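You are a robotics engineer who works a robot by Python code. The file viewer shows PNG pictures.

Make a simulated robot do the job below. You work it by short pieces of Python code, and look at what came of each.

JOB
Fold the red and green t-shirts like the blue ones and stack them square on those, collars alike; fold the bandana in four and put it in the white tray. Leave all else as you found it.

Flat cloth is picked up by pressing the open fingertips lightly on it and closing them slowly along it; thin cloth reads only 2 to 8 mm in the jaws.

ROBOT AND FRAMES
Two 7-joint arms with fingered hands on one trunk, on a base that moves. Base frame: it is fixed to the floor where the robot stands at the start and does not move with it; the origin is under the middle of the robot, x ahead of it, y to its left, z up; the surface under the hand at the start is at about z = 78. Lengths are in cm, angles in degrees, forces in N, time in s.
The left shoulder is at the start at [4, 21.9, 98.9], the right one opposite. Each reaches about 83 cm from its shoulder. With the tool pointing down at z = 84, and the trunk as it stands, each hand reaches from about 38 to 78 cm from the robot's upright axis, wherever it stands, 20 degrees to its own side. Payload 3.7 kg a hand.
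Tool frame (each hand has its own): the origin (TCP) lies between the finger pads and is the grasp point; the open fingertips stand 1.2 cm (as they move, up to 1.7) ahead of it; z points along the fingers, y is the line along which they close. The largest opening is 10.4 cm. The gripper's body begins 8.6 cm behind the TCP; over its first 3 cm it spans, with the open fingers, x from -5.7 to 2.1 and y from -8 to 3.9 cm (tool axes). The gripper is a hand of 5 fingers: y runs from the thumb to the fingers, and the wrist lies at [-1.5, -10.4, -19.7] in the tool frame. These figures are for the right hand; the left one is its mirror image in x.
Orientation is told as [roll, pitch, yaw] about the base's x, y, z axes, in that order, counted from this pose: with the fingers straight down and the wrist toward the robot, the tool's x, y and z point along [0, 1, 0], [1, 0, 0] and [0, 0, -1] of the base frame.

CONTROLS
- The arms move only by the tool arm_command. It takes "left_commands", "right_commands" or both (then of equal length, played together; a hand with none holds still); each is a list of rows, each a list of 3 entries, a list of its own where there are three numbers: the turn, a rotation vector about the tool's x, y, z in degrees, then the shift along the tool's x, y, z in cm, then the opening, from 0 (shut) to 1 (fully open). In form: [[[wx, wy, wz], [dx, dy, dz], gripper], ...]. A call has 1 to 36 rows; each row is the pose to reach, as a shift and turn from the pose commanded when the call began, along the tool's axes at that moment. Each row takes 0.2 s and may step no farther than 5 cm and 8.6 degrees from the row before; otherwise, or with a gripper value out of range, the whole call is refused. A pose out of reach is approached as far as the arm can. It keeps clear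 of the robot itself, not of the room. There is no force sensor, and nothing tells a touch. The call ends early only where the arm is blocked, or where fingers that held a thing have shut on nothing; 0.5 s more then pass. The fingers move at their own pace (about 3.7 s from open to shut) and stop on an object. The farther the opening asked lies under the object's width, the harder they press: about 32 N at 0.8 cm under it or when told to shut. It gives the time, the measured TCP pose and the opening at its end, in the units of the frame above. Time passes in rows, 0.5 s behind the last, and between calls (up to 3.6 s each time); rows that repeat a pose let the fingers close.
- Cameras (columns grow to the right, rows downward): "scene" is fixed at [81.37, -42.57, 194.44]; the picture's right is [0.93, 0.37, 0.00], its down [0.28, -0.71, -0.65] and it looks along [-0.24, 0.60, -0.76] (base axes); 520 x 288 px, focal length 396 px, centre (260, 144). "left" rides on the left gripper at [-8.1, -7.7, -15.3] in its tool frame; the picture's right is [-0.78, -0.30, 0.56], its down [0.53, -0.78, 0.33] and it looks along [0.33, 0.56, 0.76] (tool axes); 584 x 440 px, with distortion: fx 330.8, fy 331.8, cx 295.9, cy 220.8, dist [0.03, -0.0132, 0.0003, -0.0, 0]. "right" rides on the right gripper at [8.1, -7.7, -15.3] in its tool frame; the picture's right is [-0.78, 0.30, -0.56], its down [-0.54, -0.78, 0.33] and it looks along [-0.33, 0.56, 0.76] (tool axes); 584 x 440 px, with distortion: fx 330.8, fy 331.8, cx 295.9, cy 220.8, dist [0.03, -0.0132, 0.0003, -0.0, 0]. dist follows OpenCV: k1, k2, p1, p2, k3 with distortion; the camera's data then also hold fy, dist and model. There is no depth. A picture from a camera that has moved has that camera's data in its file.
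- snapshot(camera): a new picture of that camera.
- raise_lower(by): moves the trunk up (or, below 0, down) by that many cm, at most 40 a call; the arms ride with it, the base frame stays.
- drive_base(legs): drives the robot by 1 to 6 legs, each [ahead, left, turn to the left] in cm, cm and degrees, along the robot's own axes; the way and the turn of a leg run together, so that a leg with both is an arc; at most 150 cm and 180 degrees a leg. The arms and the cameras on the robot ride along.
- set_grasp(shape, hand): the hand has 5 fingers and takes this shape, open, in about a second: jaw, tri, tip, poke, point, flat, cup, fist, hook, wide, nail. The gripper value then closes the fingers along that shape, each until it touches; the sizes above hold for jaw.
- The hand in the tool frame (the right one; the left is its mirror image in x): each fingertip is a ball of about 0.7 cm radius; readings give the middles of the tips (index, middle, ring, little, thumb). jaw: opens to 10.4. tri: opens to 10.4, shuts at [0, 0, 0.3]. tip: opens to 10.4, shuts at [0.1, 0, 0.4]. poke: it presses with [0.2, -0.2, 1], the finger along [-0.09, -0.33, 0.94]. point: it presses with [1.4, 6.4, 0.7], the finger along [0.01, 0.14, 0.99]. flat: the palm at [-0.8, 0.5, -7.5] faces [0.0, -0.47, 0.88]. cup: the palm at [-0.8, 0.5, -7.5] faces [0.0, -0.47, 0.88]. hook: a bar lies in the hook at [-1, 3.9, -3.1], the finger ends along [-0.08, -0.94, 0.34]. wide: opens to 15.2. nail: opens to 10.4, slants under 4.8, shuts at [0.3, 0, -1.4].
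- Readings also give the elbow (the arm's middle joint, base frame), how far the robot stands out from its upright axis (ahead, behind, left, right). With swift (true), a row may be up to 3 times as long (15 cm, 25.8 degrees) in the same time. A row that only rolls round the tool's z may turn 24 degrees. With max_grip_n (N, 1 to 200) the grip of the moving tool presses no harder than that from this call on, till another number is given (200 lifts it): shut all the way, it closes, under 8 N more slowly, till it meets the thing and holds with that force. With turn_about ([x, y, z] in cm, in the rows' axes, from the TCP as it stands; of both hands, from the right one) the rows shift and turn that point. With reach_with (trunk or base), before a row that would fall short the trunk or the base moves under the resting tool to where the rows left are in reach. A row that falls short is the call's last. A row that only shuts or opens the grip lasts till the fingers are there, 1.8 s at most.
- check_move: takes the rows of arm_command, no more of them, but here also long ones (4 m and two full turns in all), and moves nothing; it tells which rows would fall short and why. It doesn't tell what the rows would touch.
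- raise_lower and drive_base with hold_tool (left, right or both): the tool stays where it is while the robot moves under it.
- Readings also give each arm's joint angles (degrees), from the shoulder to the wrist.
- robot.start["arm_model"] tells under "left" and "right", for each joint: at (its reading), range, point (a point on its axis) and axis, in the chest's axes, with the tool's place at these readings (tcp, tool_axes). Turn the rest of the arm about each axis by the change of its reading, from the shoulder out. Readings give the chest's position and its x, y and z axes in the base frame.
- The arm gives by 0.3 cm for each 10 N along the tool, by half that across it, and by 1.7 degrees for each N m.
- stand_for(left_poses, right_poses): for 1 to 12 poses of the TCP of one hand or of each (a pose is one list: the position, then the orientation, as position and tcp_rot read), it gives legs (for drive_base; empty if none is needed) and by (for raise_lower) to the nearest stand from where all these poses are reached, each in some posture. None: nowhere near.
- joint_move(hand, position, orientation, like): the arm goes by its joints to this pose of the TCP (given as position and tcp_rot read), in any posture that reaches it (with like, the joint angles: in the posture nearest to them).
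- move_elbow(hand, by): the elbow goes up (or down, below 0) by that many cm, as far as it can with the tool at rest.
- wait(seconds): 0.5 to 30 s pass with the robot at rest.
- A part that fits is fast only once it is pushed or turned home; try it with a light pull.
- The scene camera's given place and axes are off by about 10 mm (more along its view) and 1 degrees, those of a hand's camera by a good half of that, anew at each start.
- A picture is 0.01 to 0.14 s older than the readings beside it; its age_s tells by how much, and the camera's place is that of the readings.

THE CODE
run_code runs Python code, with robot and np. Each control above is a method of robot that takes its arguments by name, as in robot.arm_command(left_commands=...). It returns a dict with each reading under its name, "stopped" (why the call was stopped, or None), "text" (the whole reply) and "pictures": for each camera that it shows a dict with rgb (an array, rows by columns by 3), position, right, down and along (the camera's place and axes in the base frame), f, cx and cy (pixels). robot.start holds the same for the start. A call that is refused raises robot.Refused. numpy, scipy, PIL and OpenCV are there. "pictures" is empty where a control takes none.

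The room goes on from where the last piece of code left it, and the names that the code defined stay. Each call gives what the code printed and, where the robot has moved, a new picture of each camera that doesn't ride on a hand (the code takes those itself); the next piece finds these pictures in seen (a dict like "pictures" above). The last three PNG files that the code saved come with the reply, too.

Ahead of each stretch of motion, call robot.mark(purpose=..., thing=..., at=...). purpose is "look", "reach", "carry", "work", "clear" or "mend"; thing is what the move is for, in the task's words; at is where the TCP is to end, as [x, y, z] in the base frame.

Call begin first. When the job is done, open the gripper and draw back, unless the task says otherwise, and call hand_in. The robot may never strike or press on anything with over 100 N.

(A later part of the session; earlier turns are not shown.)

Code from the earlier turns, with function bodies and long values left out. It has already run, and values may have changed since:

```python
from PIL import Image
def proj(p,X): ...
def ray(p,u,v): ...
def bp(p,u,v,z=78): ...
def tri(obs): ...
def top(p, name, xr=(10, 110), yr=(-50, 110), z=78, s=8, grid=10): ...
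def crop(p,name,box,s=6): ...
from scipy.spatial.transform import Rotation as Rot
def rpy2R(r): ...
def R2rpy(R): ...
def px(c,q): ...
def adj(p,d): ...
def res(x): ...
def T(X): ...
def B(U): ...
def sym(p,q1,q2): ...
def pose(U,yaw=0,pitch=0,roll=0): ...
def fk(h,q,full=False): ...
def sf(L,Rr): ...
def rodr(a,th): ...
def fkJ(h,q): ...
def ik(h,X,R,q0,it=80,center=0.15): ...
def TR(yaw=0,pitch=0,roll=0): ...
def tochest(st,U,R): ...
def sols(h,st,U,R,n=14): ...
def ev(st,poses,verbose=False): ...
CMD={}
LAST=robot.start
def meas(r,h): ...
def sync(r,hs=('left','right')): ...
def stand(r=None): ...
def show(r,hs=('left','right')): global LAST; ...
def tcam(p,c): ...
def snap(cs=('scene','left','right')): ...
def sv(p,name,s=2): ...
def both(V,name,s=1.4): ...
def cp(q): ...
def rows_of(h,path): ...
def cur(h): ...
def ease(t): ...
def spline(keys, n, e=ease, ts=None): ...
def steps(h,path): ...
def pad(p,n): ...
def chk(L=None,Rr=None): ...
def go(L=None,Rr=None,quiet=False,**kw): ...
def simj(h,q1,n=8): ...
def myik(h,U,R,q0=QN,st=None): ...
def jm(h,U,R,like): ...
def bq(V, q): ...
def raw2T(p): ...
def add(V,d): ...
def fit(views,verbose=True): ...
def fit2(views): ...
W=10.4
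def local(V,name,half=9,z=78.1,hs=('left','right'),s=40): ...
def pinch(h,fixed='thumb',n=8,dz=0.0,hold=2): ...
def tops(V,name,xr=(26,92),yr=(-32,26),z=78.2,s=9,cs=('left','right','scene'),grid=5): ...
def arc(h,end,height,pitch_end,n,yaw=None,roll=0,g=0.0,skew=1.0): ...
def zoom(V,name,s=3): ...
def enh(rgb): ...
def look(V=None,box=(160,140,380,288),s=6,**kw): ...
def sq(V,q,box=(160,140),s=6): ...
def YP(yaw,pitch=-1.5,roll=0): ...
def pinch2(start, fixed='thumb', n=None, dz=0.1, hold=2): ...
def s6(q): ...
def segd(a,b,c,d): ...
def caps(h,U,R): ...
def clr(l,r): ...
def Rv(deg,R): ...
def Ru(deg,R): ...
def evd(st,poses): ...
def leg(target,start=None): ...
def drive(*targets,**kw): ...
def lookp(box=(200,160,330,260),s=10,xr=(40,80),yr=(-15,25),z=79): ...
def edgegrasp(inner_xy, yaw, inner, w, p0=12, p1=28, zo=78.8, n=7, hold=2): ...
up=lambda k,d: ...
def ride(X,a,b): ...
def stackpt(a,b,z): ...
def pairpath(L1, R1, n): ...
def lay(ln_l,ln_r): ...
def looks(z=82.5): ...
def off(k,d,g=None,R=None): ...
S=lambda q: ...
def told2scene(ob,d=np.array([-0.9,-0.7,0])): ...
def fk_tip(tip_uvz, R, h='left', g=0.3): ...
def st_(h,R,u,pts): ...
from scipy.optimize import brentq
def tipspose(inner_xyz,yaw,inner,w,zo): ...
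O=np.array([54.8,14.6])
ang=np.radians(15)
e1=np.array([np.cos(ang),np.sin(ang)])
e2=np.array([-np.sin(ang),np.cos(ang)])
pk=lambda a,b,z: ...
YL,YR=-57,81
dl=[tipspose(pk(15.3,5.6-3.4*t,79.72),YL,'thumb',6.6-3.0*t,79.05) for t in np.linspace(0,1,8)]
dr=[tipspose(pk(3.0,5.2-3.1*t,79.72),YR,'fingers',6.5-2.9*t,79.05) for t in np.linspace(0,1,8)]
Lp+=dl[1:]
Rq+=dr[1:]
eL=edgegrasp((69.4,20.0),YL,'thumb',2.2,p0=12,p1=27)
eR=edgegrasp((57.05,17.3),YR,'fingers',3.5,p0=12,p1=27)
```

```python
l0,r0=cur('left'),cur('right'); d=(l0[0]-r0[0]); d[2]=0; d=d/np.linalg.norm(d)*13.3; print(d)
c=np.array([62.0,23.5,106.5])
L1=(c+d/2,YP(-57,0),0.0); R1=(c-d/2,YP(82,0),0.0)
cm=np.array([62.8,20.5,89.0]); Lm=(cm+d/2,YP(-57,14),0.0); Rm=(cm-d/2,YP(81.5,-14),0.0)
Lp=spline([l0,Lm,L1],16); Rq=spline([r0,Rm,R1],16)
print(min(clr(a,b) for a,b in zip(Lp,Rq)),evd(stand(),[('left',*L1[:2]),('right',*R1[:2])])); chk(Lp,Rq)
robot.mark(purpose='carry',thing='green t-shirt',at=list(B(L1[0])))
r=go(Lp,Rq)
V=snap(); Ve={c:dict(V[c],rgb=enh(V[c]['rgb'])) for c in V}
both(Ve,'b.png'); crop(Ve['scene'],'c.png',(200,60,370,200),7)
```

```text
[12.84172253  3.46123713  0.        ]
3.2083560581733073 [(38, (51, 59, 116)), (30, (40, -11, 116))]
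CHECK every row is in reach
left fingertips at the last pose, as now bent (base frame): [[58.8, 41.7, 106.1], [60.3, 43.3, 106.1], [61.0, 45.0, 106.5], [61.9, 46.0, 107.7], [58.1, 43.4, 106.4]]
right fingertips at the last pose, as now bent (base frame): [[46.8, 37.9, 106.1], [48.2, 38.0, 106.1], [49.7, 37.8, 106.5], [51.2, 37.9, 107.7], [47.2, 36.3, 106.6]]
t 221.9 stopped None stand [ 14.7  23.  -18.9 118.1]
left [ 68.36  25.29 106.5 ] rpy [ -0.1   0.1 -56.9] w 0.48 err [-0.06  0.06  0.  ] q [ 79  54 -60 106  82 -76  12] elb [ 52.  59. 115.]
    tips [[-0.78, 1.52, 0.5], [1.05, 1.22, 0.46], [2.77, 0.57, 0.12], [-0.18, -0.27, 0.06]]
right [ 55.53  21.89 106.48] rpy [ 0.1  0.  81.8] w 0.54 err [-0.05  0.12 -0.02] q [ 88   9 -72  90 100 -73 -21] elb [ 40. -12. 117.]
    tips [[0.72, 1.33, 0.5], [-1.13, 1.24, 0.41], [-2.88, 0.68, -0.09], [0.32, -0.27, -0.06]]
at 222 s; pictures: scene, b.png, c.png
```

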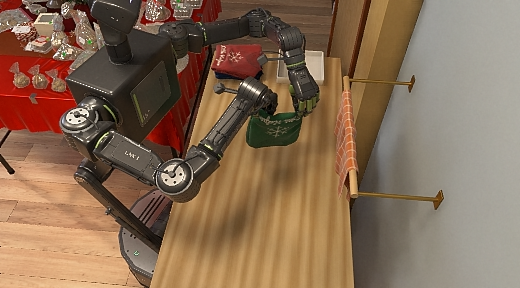

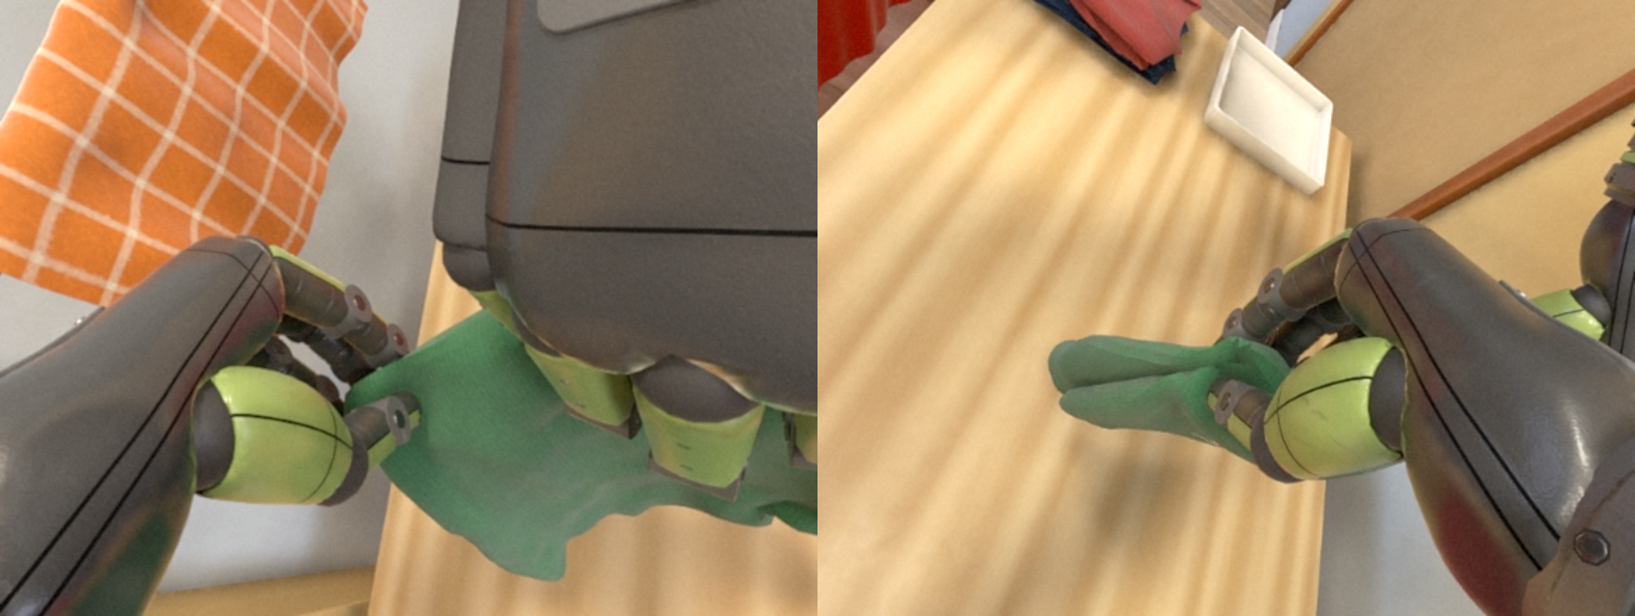

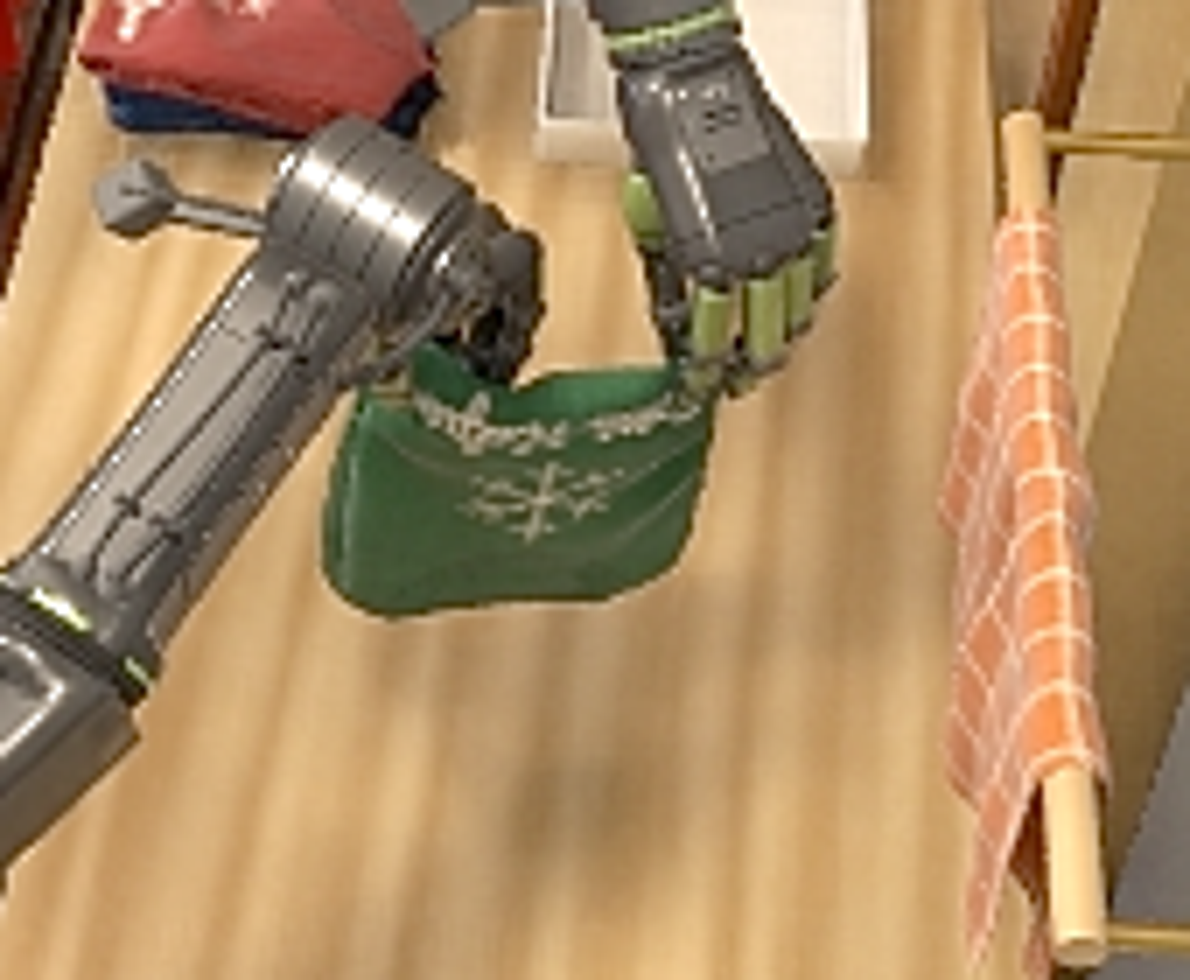

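```python
Pl,Pr=meas(LAST,'left')[0],meas(LAST,'right')[0]
def onplane(obs,offs=0):
    p,u,v=obs; d=ray(p,u,v); o=np.array(p['position']); e=(Pl-Pr); e[2]=0; e/=np.linalg.norm(e); n=np.array([-e[1],e[0],0]); c=(Pl+Pr)/2+n*offs
    X=o+d*((c-o)@n)/(d@n); return np.round([(X-c)@e,X[2]],1)
box=(200,60)
for nm,q in dict(bl=(385,616),bm=(500,603),br=(605,598),sl=(325,555),sr=(690,540),flake=(538,500),top=(590,370)).items(): print(nm,[onplane(sq(V,q,box,7),o) for o in (-1,0,1)])
for nm,q in dict(farcorner=(555,578),mid=(650,505),near=(770,525),farside=(420,505)).items(): print(nm,[onplane(bq(V,q),o) for o in (0,1,2)])
print(tri([bq(V,(1062,400)),sq(V,(345,595),box,7)]),tri([bq(V,(1050,358)),sq(V,(325,555),box,7)]))
Image.fromarray(Ve['left']['rgb'][200:440,230:584]).resize((1416,960),Image.BICUBIC).save('a.png')
```

```text
bl [array([-7.2, 91.8]), array([-7.1, 90.6]), array([-6.9, 89.3])]
bm [array([-1.5, 91.6]), array([-1.3, 90.4]), array([-1.1, 89.2])]
br [array([ 3.7, 91. ]), array([ 4. , 89.8]), array([ 4.2, 88.5])]
sl [array([-10. ,  96.8]), array([-9.9, 95.7]), array([-9.8, 94.5])]
sr [array([ 7.7, 94.6]), array([ 8. , 93.4]), array([ 8.4, 92.2])]
flake [array([ 0.2, 98.8]), array([ 0.4, 97.7]), array([ 0.6, 96.5])]
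top [array([  2.3, 107.1]), array([  2.5, 106. ]), array([  2.8, 105. ])]
farcorner [array([-19.6, 167.5]), array([-15.9, 156.7]), array([-12.2, 146. ])]
mid [array([ 22.4, -56.1]), array([ 16.3, -14.6]), array([10.1, 27. ])]
near [array([  2.4, 437. ]), array([  1. , 363.2]), array([ -0.5, 289.3])]
farside [array([50.6, 36.7]), array([37.9, 56.5]), array([25.1, 76.3])]
(array([52.5908543 , 23.7532499 , 89.33340132]), [array([ 3.5, -0.6]), array([-0.8,  0.4])]) (array([51.02811766, 26.36317148, 89.07715591]), [array([ 6.2, -0.6]), array([-1.5,  0.7])])
at 222 s; pictures: a.png
```

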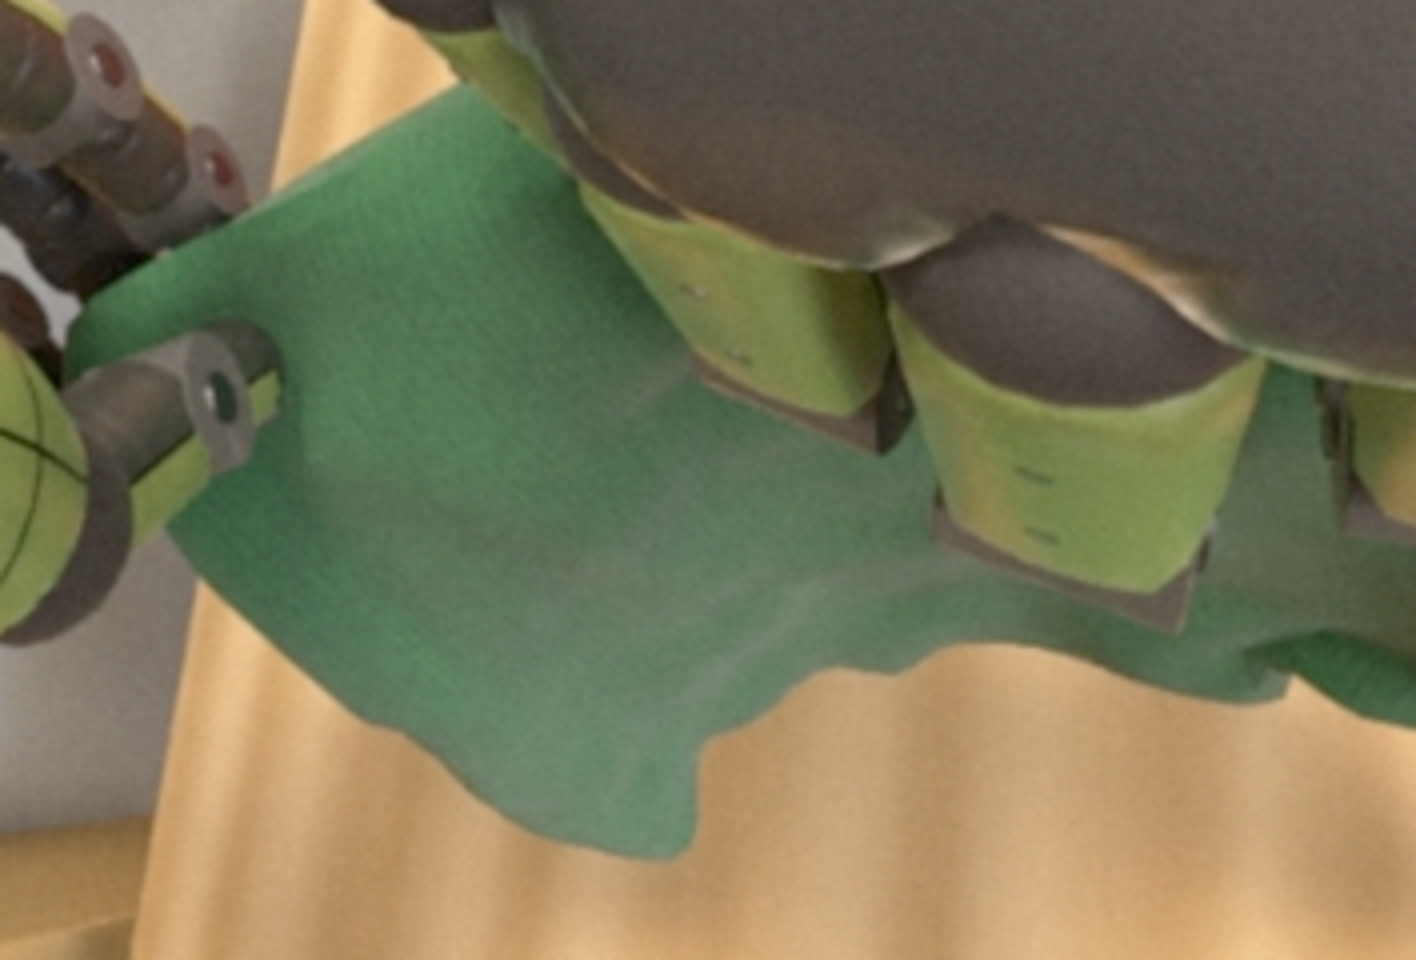

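```python
def lay(a,z,ln=0,dl=0.0,bw=6.65,b0=-0.2):
    return (stackpt(a+dl,b0+bw,z),Ru(ln*14/15,YP(21.5,0)),0.0),(stackpt(a-dl,b0-bw,z),Ru(ln*16/15,YP(161.5,0)),0.0)
keys=[lay(17,106.5),lay(17,103),lay(11,100),lay(2,93,-8),lay(-7.6,86.5,-15),lay(-11.5,86.5,-15)]
poses=[(h,k[i][0],k[i][1]) for k in keys for i,h in enumerate(('left','right'))]
for st in [(22.5,26,59.5,118),(22,27,59.5,118),(22,28,57,118),(22,26,55,118),(22,29,59.5,118),(22,27,62,118),(22,27,59.5,122)]:
    print(st,ev(st,poses))
print(evd((22,27,59.5,118),poses))
print([round(clr(*k),1) for k in keys])
print(robot.start.keys())
print(LAST['text'][:1500])
```

```text
(22.5, 26, 59.5, 118) [17, 15, 19, 18, 37, 26, 56, 30, 55, 19, 52, 14]
(22, 27, 59.5, 118) [18, 16, 20, 18, 37, 26, 56, 32, 53, 21, 49, 16]
(22, 28, 57, 118) [27, 15, 28, 18, 42, 26, 56, 31, 48, 19, 45, 15]
(22, 26, 55, 118) [27, 5, 29, 11, 44, 24, 56, 23, 51, 13, 48, 8]
(22, 29, 59.5, 118) [23, 17, 24, 20, 39, 27, 56, 36, 48, 24, 45, 19]
(22, 27, 62, 118) [5, 17, 11, 19, 32, 27, 52, 36, 55, 24, 52, 20]
(22, 27, 59.5, 122) [20, 19, 21, 21, 36, 28, 54, 32, 57, 20, 54, 15]
[(18, (24, 66, 119)), (16, (63, 44, 117)), (20, (24, 67, 117)), (18, (63, 43, 115)), (37, (15, 71, 113)), (26, (63, 42, 112)), (56, (3, 70, 105)), (32, (61, 43, 109)), (53, (-5, 66, 101)), (21, (55, 46, 107)), (49, (-8, 64, 101)), (16, (53, 47, 107))]
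[np.float64(3.2), np.float64(3.2), np.float64(3.2), np.float64(3.1), np.float64(3.1), np.float64(3.1)]
dict_keys(['stopped', 'text', 't', 'left_position', 'left_tcp_rot', 'left_grip_width', 'left_shape', 'left_fingertips', 'left_joint angles', 'left_elbow', 'right_position', 'right_tcp_rot', 'right_grip_width', 'right_shape', 'right_fingertips', 'right_joint angles', 'right_elbow', 'trunk travel left (down, up)', 'robot x, y, heading', 'stands out', 'chest position', 'chest axes', 'pictures', 'arm_model'])
t: 221.9
left_position: [58.54, 43.42, 106.5]
left_tcp_rot: [-0.1, 0.1, -40.6]
left_grip_width: 0.48
left_shape: jaw
left_fingertips: [[-0.78, 1.52, 0.5], [1.05, 1.22, 0.46], [2.77, 0.57, 0.12], [4.26, 0.83, -1.18], [-0.18, -0.27, 0.06]]
left_joint angles: [79.2, 54.4, -59.8, 106.1, 82.2, -76.0, 11.5]
left_elbow: [33.3, 71.5, 115.4]
right_position: [47.18, 36.57, 106.48]
right_tcp_rot: [0.1, 0.0, 98.1]
right_grip_width: 0.54
right_shape: jaw
right_fingertips: [[0.72, 1.33, 0.5], [-1.13, 1.24, 0.41], [-2.88, 0.68, -0.09], [-4.24, 0.56, -1.2], [0.32, -0.27, -0.06]]
right_joint angles: [87.6, 8.7, -71.6, 89.6, 100.2, -73.2, -20.7]
right_elbow: [41.69, -0.5, 117.4]
left joints allow a turn about the tool's z of: [160.0, -100.0]
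right joints allow a turn about the tool's z of: [160.0, -90.0]
trunk travel left (down, up): [-41.7, 5.4]
robot x, y, heading: [7.17, 26.08, -2.6]
stands out: [56.0, 33.0, 55.0, 31.0]
chest position: [7.66, 26.19, 118.08]
chest axes: [[0.9988, -0.0482, -0.0027], [0.0482, 0.9988, -0.0015], [0.0028, 0.0014, 1.0]]
at 222 s; pictures: none, as the robot has not moved
```

```python
FIN=(22.2,26.3,59)
hov=lay(17,107)
robot.mark(purpose='carry',thing='green t-shirt',at=list(B(hov[0][0])))
l0,r0=cur('left'),cur('right')
Lp,Rq=pairpath(off(l0,(-0.5,0,2)),off(r0,(-0.5,0,2)),3); chk(Lp,Rq)
r=go(Lp,Rq,quiet=True)
MID=(16.5,25.5,34)
s0=stand()
for h in ('left','right'):
    E=T(LAST[h+'_elbow']); print(h,[np.round(ride(E,s0,(s0[0]+(MID[0]-s0[0])*t,s0[1]+(MID[1]-s0[1])*t,s0[2]+(MID[2]-s0[2])*t))) for t in (0.3,0.6,1)],[np.round(ride(CMD[h][0],s0,(s0[0]+(MID[0]-s0[0])*t,s0[1]+(MID[1]-s0[1])*t,s0[2]+(MID[2]-s0[2])*t))) for t in (0.15,0.3,0.6,1)])
r=drive(MID)
V=snap(); Ve={c:dict(V[c],rgb=enh(V[c]['rgb'])) for c in V}
both(Ve,'b.png'); crop(Ve['scene'],'c.png',(120,0,370,150),6)
```

```text
CHECK every row is in reach
left fingertips at the last pose, as now bent (base frame): [[58.7, 41.7, 108.0], [59.7, 43.2, 108.1], [60.3, 45.0, 108.4], [61.4, 46.0, 109.7], [57.8, 43.2, 108.5]]
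right fingertips at the last pose, as now bent (base frame): [[45.7, 37.6, 108.0], [47.6, 37.7, 108.0], [49.4, 37.5, 108.6], [50.9, 37.6, 109.7], [46.4, 36.0, 108.5]]
left [array([ 41.,  69., 116.]), array([ 29.,  75., 116.]), array([ 10.,  77., 116.])] [array([ 67.,  33., 108.]), array([ 66.,  40., 108.]), array([ 60.,  54., 108.]), array([ 47.,  69., 108.])]
right [array([ 49.,  -3., 119.]), array([ 56.,   8., 119.]), array([ 60.,  24., 119.])] [array([ 55.,  28., 108.]), array([ 54.,  34., 108.]), array([ 51.,  45., 108.]), array([ 42.,  57., 108.])]
[[ 2.7  2.2 52.9]]
t 225.8 stopped None stand [ 16.8  25.7  34.1 118.1]
left [ 47.08  69.49 108.46] rpy [-0.1  0.1 -4. ] w 0.48 err [-20.85  44.26  -0.04] q [ 81  54 -59 106  84 -78  12] elb [ 11.  77. 116.]
    tips [[-0.85, 1.33, 0.48], [1.1, 1.38, 0.45], [2.77, 0.69, 0.09], [0.04, -0.23, 0.09]]
right [ 42.1   57.15 108.45] rpy [  0.1   0.1 134.7] w 0.42 err [-12.98  35.38  -0.05] q [ 89   9 -70  90 101 -75 -19] elb [ 60.  25. 119.]
    tips [[0.51, 1.41, 0.51], [-1.2, 1.03, 0.47], [-2.67, 0.65, -0.12], [0.45, -0.17, -0.08]]
at 226 s; pictures: scene, b.png, c.png
```

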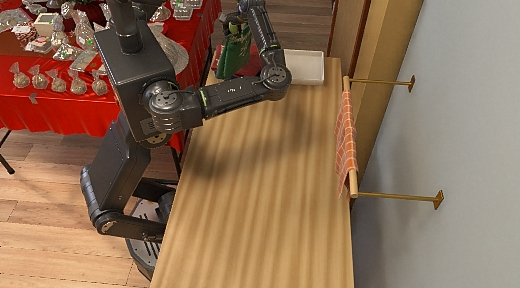

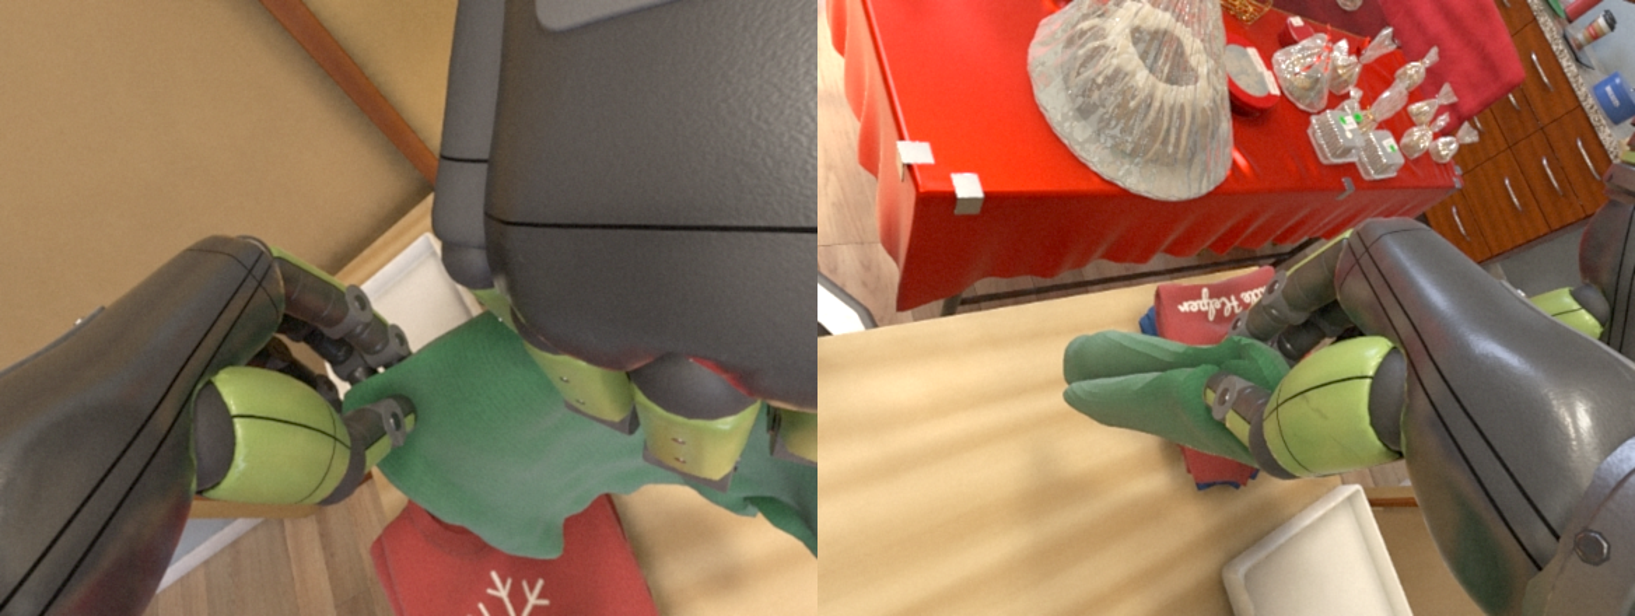

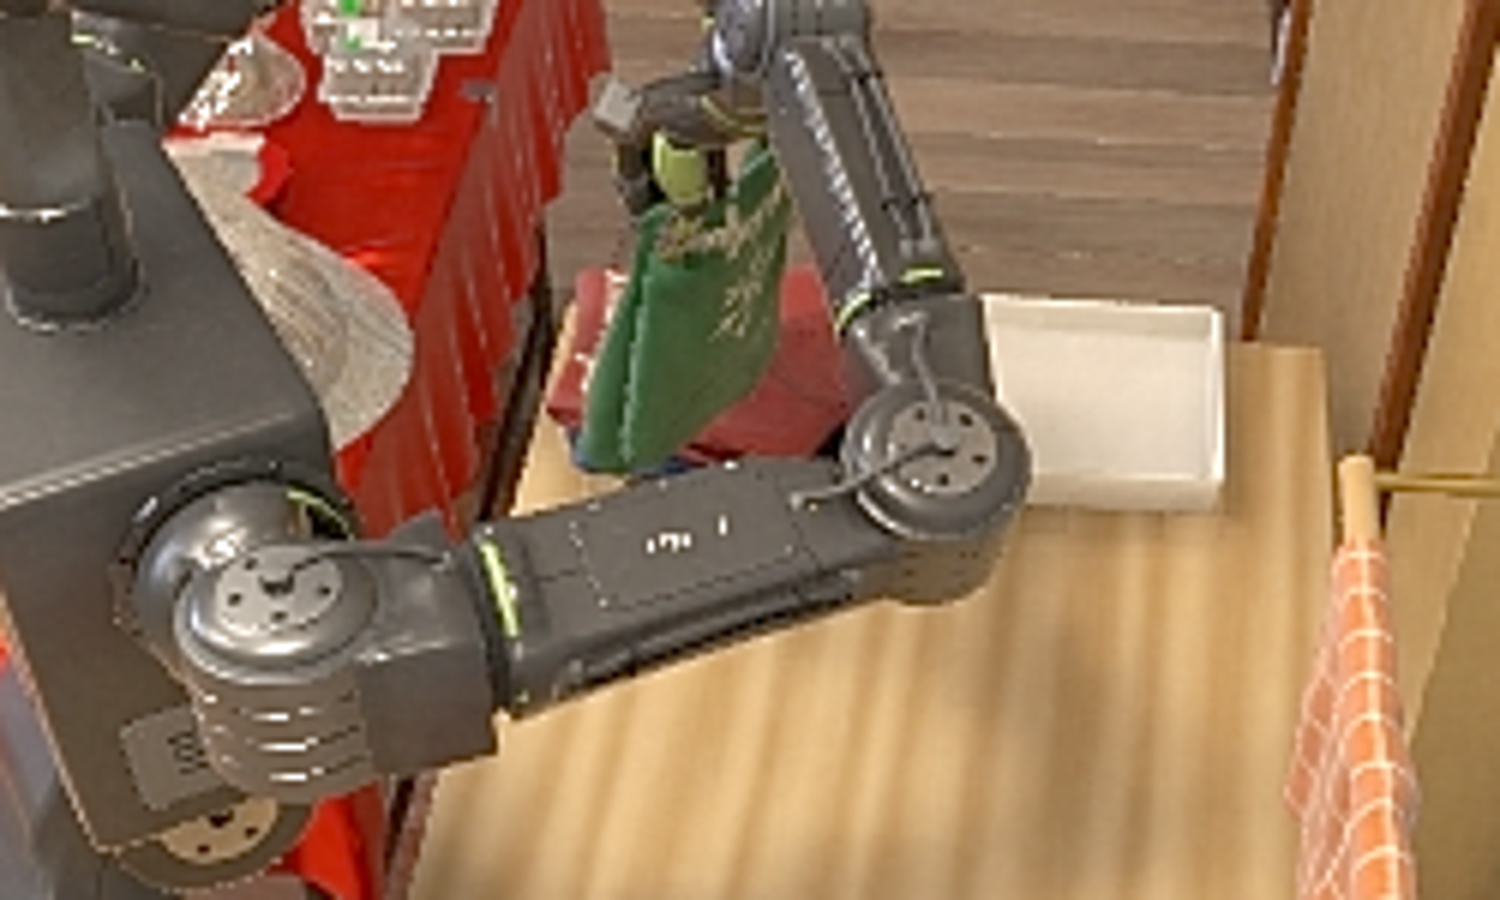

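```python
s0=stand(); hov=lay(17,107)
Rz=Rot.from_euler('z',s0[2]-FIN[2],degrees=True).as_matrix()
L1,R1=[(ride(k[0],FIN,s0),Rz@k[1],0.0) for k in hov]
print(np.round(L1[0],1),np.round(R1[0],1),evd(s0,[('left',*L1[:2]),('right',*R1[:2])]))
Lp,Rq=pairpath(L1,R1,14); chk(Lp,Rq)
r=go(Lp,Rq)
r=drive(FIN)
V=snap(); Ve={c:dict(V[c],rgb=enh(V[c]['rgb'])) for c in V}
both(Ve,'b.png'); crop(Ve['scene'],'c.png',(120,0,370,150),6); tops(Ve,'a.png',xr=(24,60),yr=(62,98),z=83.5,s=15)
```

```text
[ 74.3  65.6 107. ] [ 69.5  53.2 107. ] [(18, (36, 60, 120)), (14, (60, 25, 118))]
CHECK every row is in reach
left fingertips at the last pose, as now bent (base frame): [[54.5, 83.3, 106.5], [54.1, 85.2, 106.6], [53.0, 86.7, 106.9], [52.8, 88.2, 108.2], [52.8, 83.8, 107.0]]
right fingertips at the last pose, as now bent (base frame): [[50.3, 70.8, 106.5], [51.4, 72.1, 106.5], [52.4, 73.3, 107.1], [53.3, 74.7, 108.2], [51.7, 70.2, 107.0]]
t 231.0 stopped None stand [ 17.1  25.6  34.1 118.1]
left [ 74.64  65.56 107.  ] rpy [ 0.1  0.1 -3.7] w 0.48 err [ 0.31 -0.07  0.  ] q [ 94  -4 -62  19  75 -67 -16] elb [ 36.  60. 121.]
    tips [[-0.85, 1.33, 0.48], [1.1, 1.38, 0.45], [2.77, 0.69, 0.09], [0.04, -0.23, 0.09]]
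right [ 69.46  53.26 106.97] rpy [ -0.3  -0.1 136.4] w 0.42 err [-0.03  0.02 -0.03] q [ 92  10 -65  35 106 -96 -73] elb [ 60.  24. 120.]
    tips [[0.51, 1.41, 0.51], [-1.2, 1.03, 0.47], [-2.67, 0.65, -0.12], [0.45, -0.17, -0.08]]
[[ 4.7 -3.4 24.9]]
t 233.1 stopped None stand [ 22.5  26.8  58.8 118.1]
left [ 58.03  87.17 106.95] rpy [ 0.1  0.1 21.1] w 0.51 err [-16.3   21.54  -0.05] q [ 94  -4 -62  20  75 -67 -16] elb [ 25.  66. 121.]
    tips [[-0.85, 1.33, 0.48], [1.14, 1.5, 0.41], [2.77, 0.69, 0.09], [0.19, -0.1, -0.01]]
right [ 58.5   73.85 106.98] rpy [ -0.1  -0.1 161.2] w 0.35 err [-10.98  20.61  -0.02] q [ 92   9 -65  34 106 -96 -73] elb [ 62.  44. 120.]
    tips [[0.7, 1.36, 0.51], [-1.1, 1.06, 0.47], [-2.64, 0.51, -0.17], [0.71, -0.25, -0.07]]
at 233 s; pictures: scene, b.png, c.png, a.png
```

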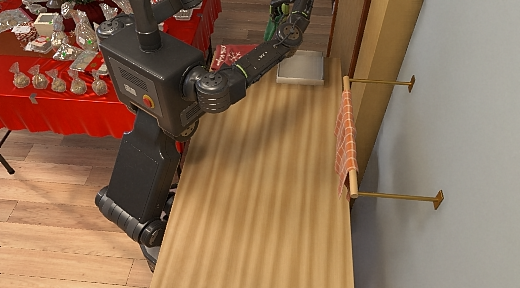

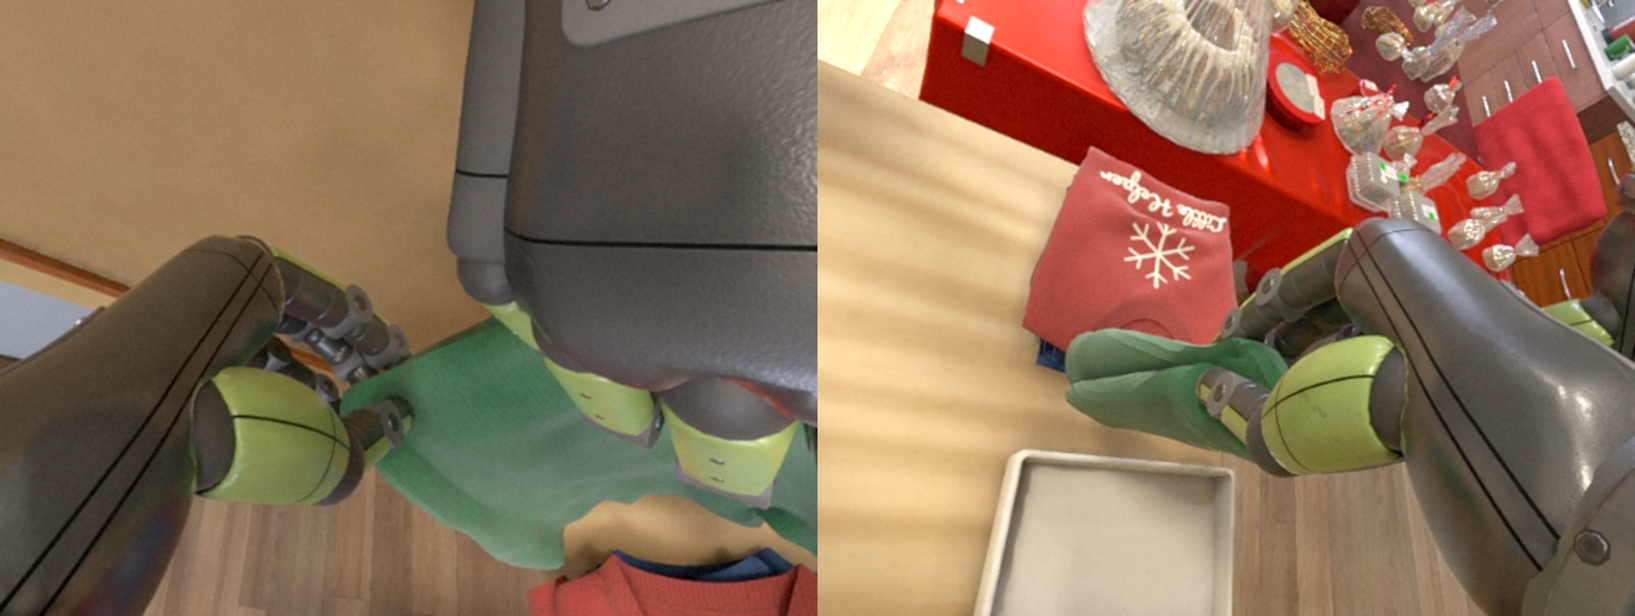

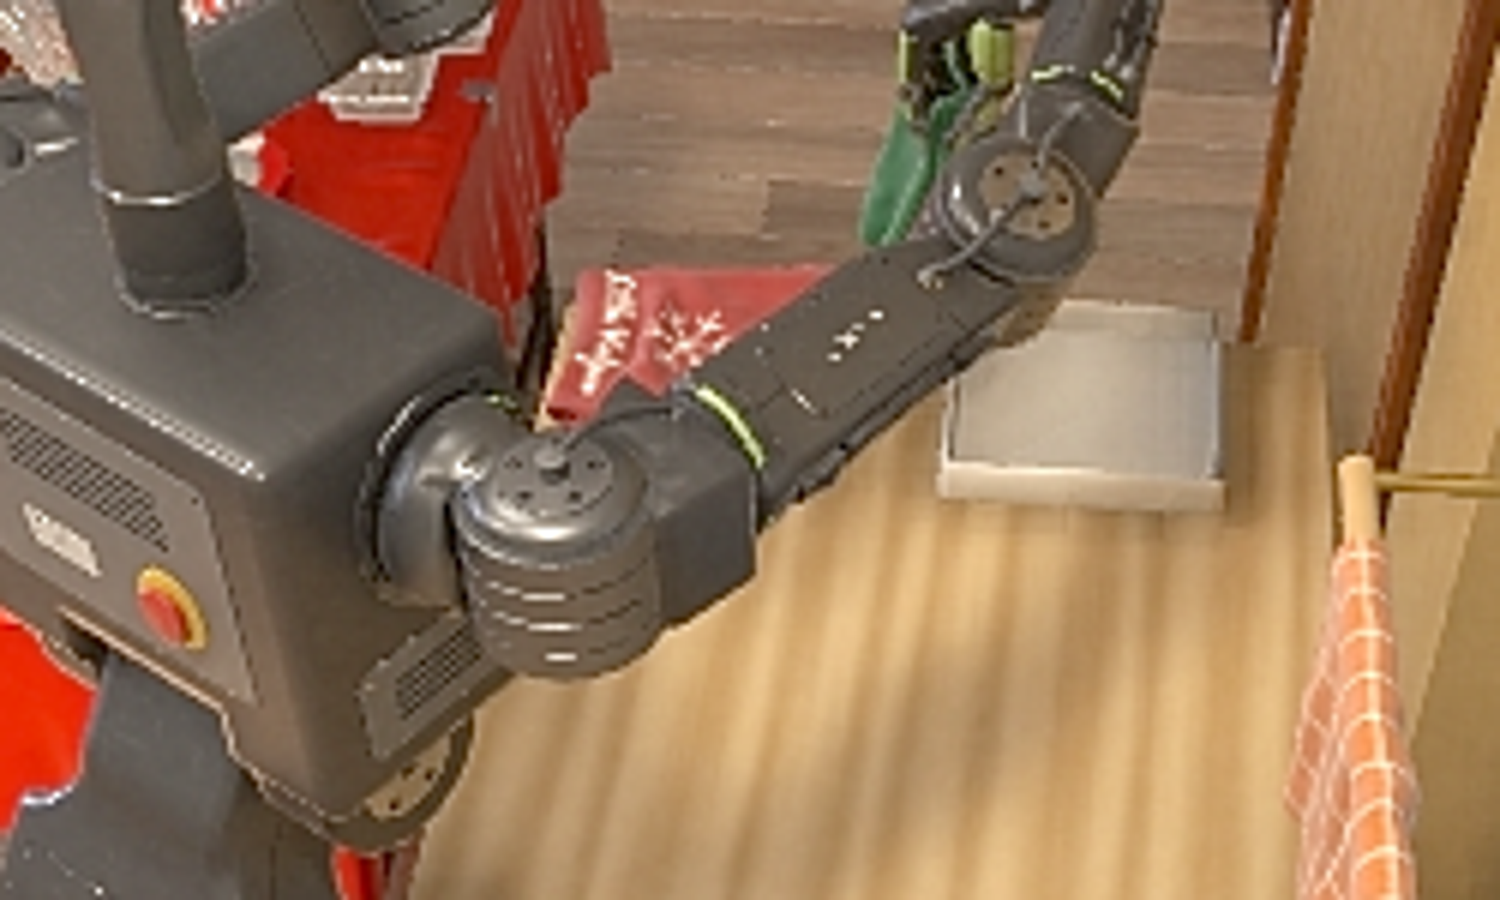

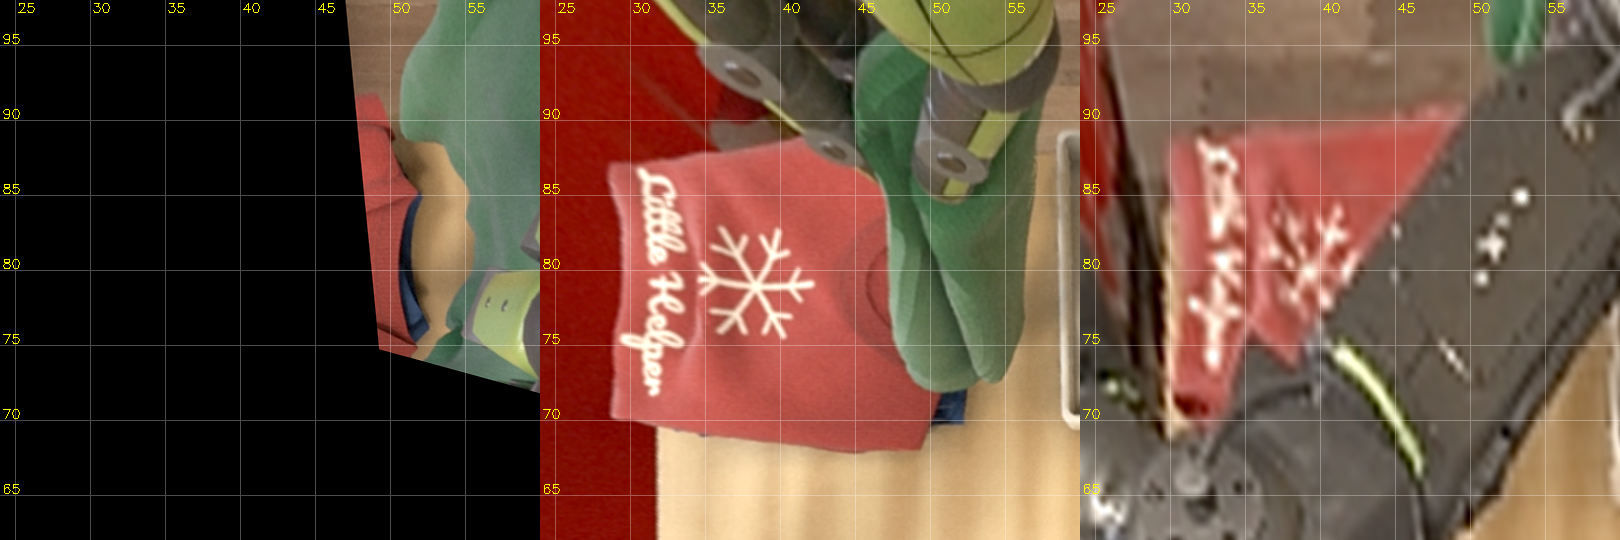

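```python
ks=[lay(17,103),lay(13.5,100.8,-1),lay(8,97.3,-4)]
Lp=spline([cur('left')]+[k[0] for k in ks],13); Rq=spline([cur('right')]+[k[1] for k in ks],13)
chk(Lp,Rq)
robot.mark(purpose='carry',thing='green t-shirt',at=list(B(lay(-7.6,86.3)[0][0])))
r=go(Lp,Rq)
V=looks(z=84)
```

```text
CHECK every row is in reach
left fingertips at the last pose, as now bent (base frame): [[23.9, 96.3, 96.9], [22.8, 97.9, 97.0], [21.2, 98.7, 97.2], [20.2, 100.0, 98.4], [22.1, 96.2, 97.3]]
right fingertips at the last pose, as now bent (base frame): [[25.5, 83.1, 96.7], [26.1, 84.8, 96.8], [26.6, 86.5, 97.6], [26.6, 88.0, 98.6], [27.2, 83.0, 97.3]]
t 239.8 stopped None stand [ 22.4  26.8  58.8 118.1]
left [48.38 85.99 97.3 ] rpy [-1.3 -3.3 21.5] w 0.51 err [-0.21 -0.13  0.  ] q [ 75  26 -66  70  70 -61   3] elb [ 10.  72. 111.]
    tips [[-0.85, 1.33, 0.48], [1.0, 1.57, 0.55], [2.77, 0.69, 0.09], [0.19, -0.1, -0.01]]
right [49.28 72.81 97.28] rpy [ -1.4   3.9 161.5] w 0.35 err [-0.12 -0.04 -0.02] q [ 80  13 -70  62  99 -81 -57] elb [ 64.  42. 113.]
    tips [[0.7, 1.36, 0.51], [-1.1, 1.06, 0.47], [-2.64, 0.51, -0.17], [0.71, -0.25, -0.07]]
at 240 s; pictures: scene, b.png, a.png, c.png
```

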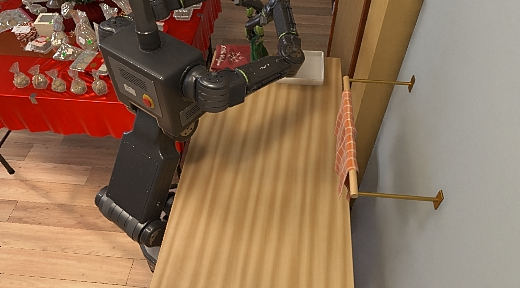

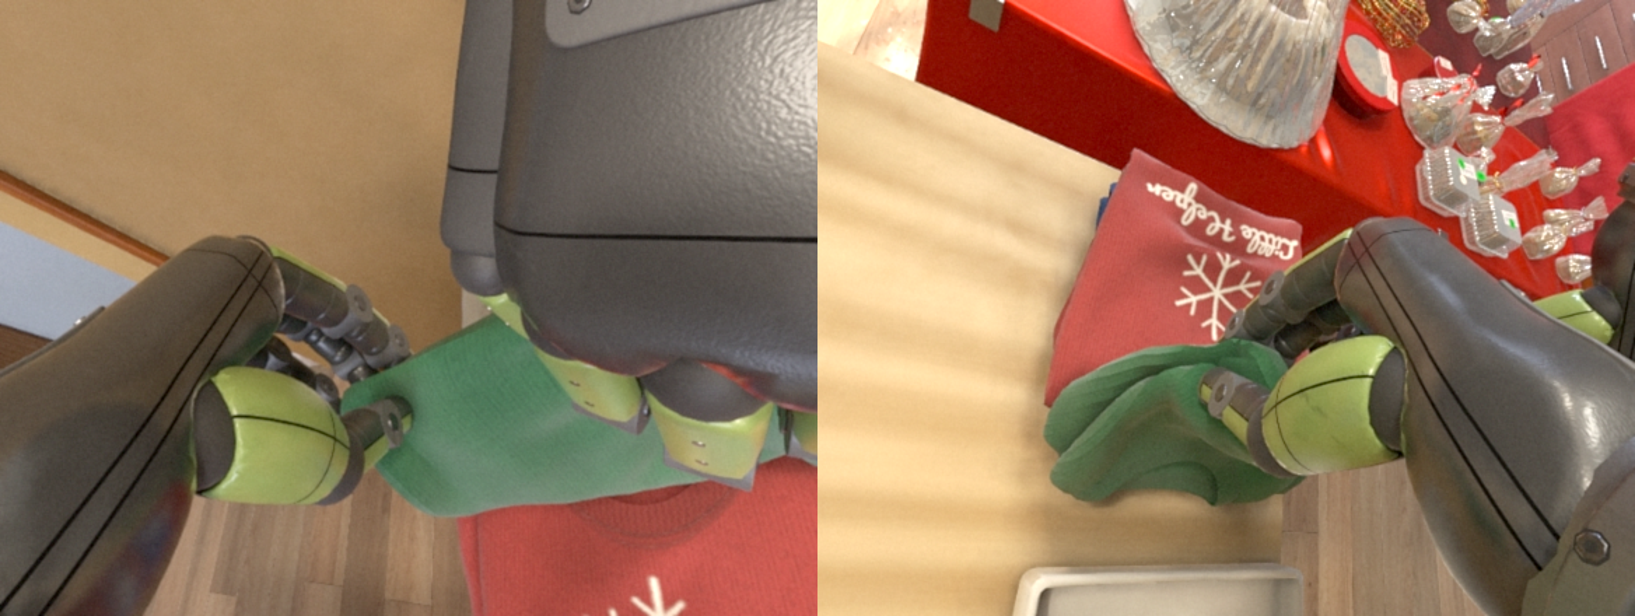

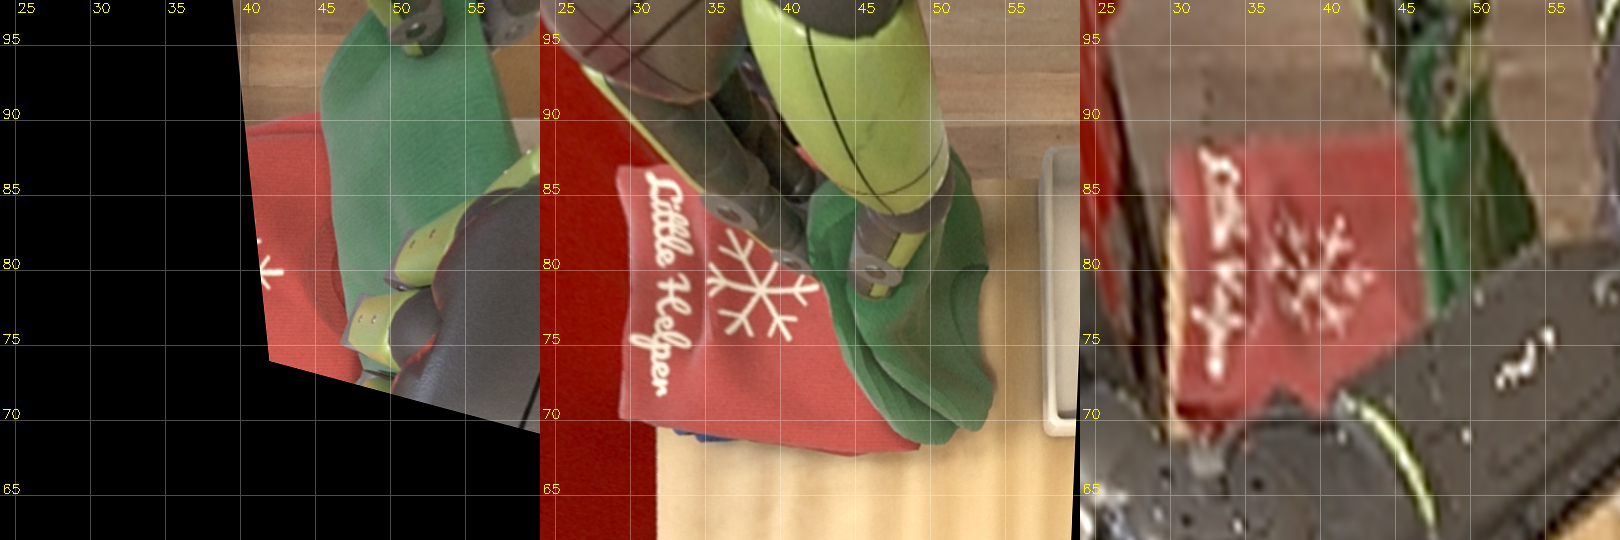

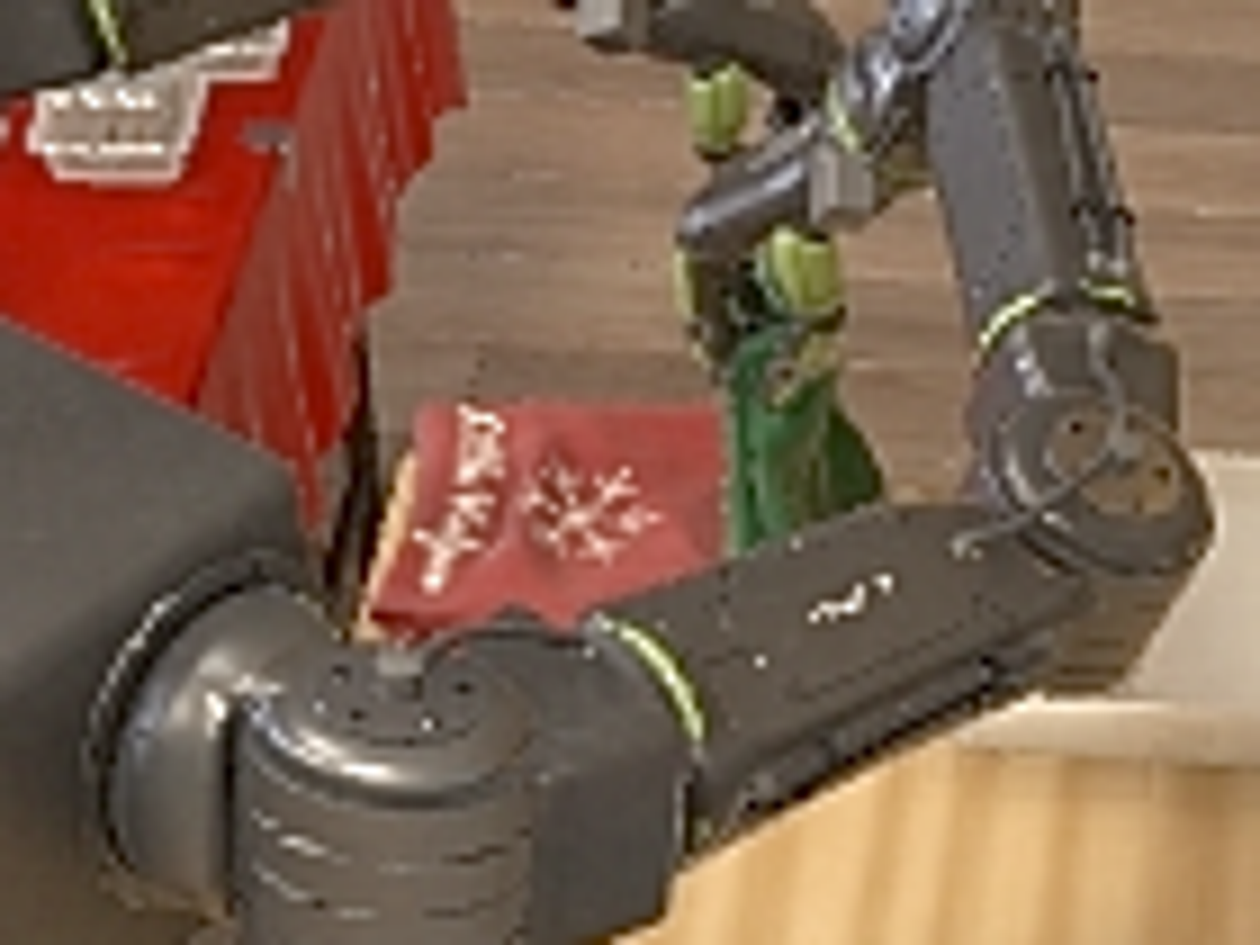

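```python
r=robot.move_elbow(hand='left',by=-9); show(r,['left'])
ks=[lay(1,92.5,-8,b0=0.1),lay(-4.5,88.6,-12,b0=0.2),lay(-7.8,86.4,-15,b0=0.2,dl=0.2)]
Lp=spline([cur('left')]+[k[0] for k in ks],14); Rq=spline([cur('right')]+[k[1] for k in ks],14)
chk(Lp,Rq)
r=go(Lp[:7],Rq[:7])
if np.linalg.norm(T(r['left_elbow'])[:2]-[0,82])>17: r=go(Lp[7:],Rq[7:])
V=looks(z=85.5)
```

```text
t 245.1 stopped None stand [ 22.4  26.8  58.8 118.1]
left [48.39 85.87 97.24] rpy [-1.4 -3.2 21.5] w 0.51 err [-0.21 -0.26 -0.06] q [ 58   8 -22  70  39 -83 -13] elb [ 17.  67. 103.]
    tips [[-0.85, 1.33, 0.48], [1.0, 1.57, 0.55], [2.77, 0.69, 0.09], [0.19, -0.1, -0.01]]
CHECK every row is in reach
left fingertips at the last pose, as now bent (base frame): [[9.2, 91.5, 86.3], [8.1, 93.0, 86.1], [6.4, 93.9, 86.2], [5.2, 95.0, 87.3], [7.3, 91.3, 86.3]]
right fingertips at the last pose, as now bent (base frame): [[10.5, 78.2, 85.5], [11.0, 79.8, 85.8], [11.4, 81.4, 86.7], [11.1, 82.9, 87.8], [12.0, 78.0, 86.4]]
t 247.6 stopped None stand [ 22.3  26.8  58.8 118.2]
left [40.52 85.8  91.89] rpy [-2.8 -7.6 21.4] w 0.51 err [-0.22 -0.17 -0.02] q [ 43  20 -19  85  48 -77 -16] elb [ 8. 65. 97.]
    tips [[-0.85, 1.33, 0.48], [1.0, 1.57, 0.55], [2.77, 0.69, 0.09], [0.19, -0.1, -0.01]]
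right [41.34 72.69 91.81] rpy [ -3.    8.8 161.2] w 0.35 err [-0.08 -0.   -0.  ] q [ 76   7 -77  69  91 -73 -46] elb [ 61.  44. 111.]
    tips [[0.7, 1.36, 0.51], [-1.1, 1.06, 0.47], [-2.64, 0.51, -0.17], [0.71, -0.25, -0.07]]
t 249.3 stopped None stand [ 22.2  26.8  58.8 118.1]
left [32.83 85.4  86.38] rpy [ -5.3 -13.2  22. ] w 0.51 err [-0.16 -0.17 -0.02] q [ 26  28 -10  90  58 -68 -26] elb [ 1. 61. 94.]
    tips [[-0.85, 1.33, 0.48], [1.09, 1.65, 0.5], [2.77, 0.69, 0.09], [0.19, -0.1, -0.01]]
right [33.31 72.28 86.41] rpy [ -5.3  15.3 160.9] w 0.32 err [-0.1   0.01  0.01] q [ 73  -4 -84  68  80 -69 -35] elb [ 55.  46. 109.]
    tips [[0.7, 1.36, 0.51], [-1.0, 0.93, 0.42], [-2.64, 0.51, -0.17], [0.71, -0.25, -0.07]]
at 249 s; pictures: scene, b.png, a.png, c.png
```

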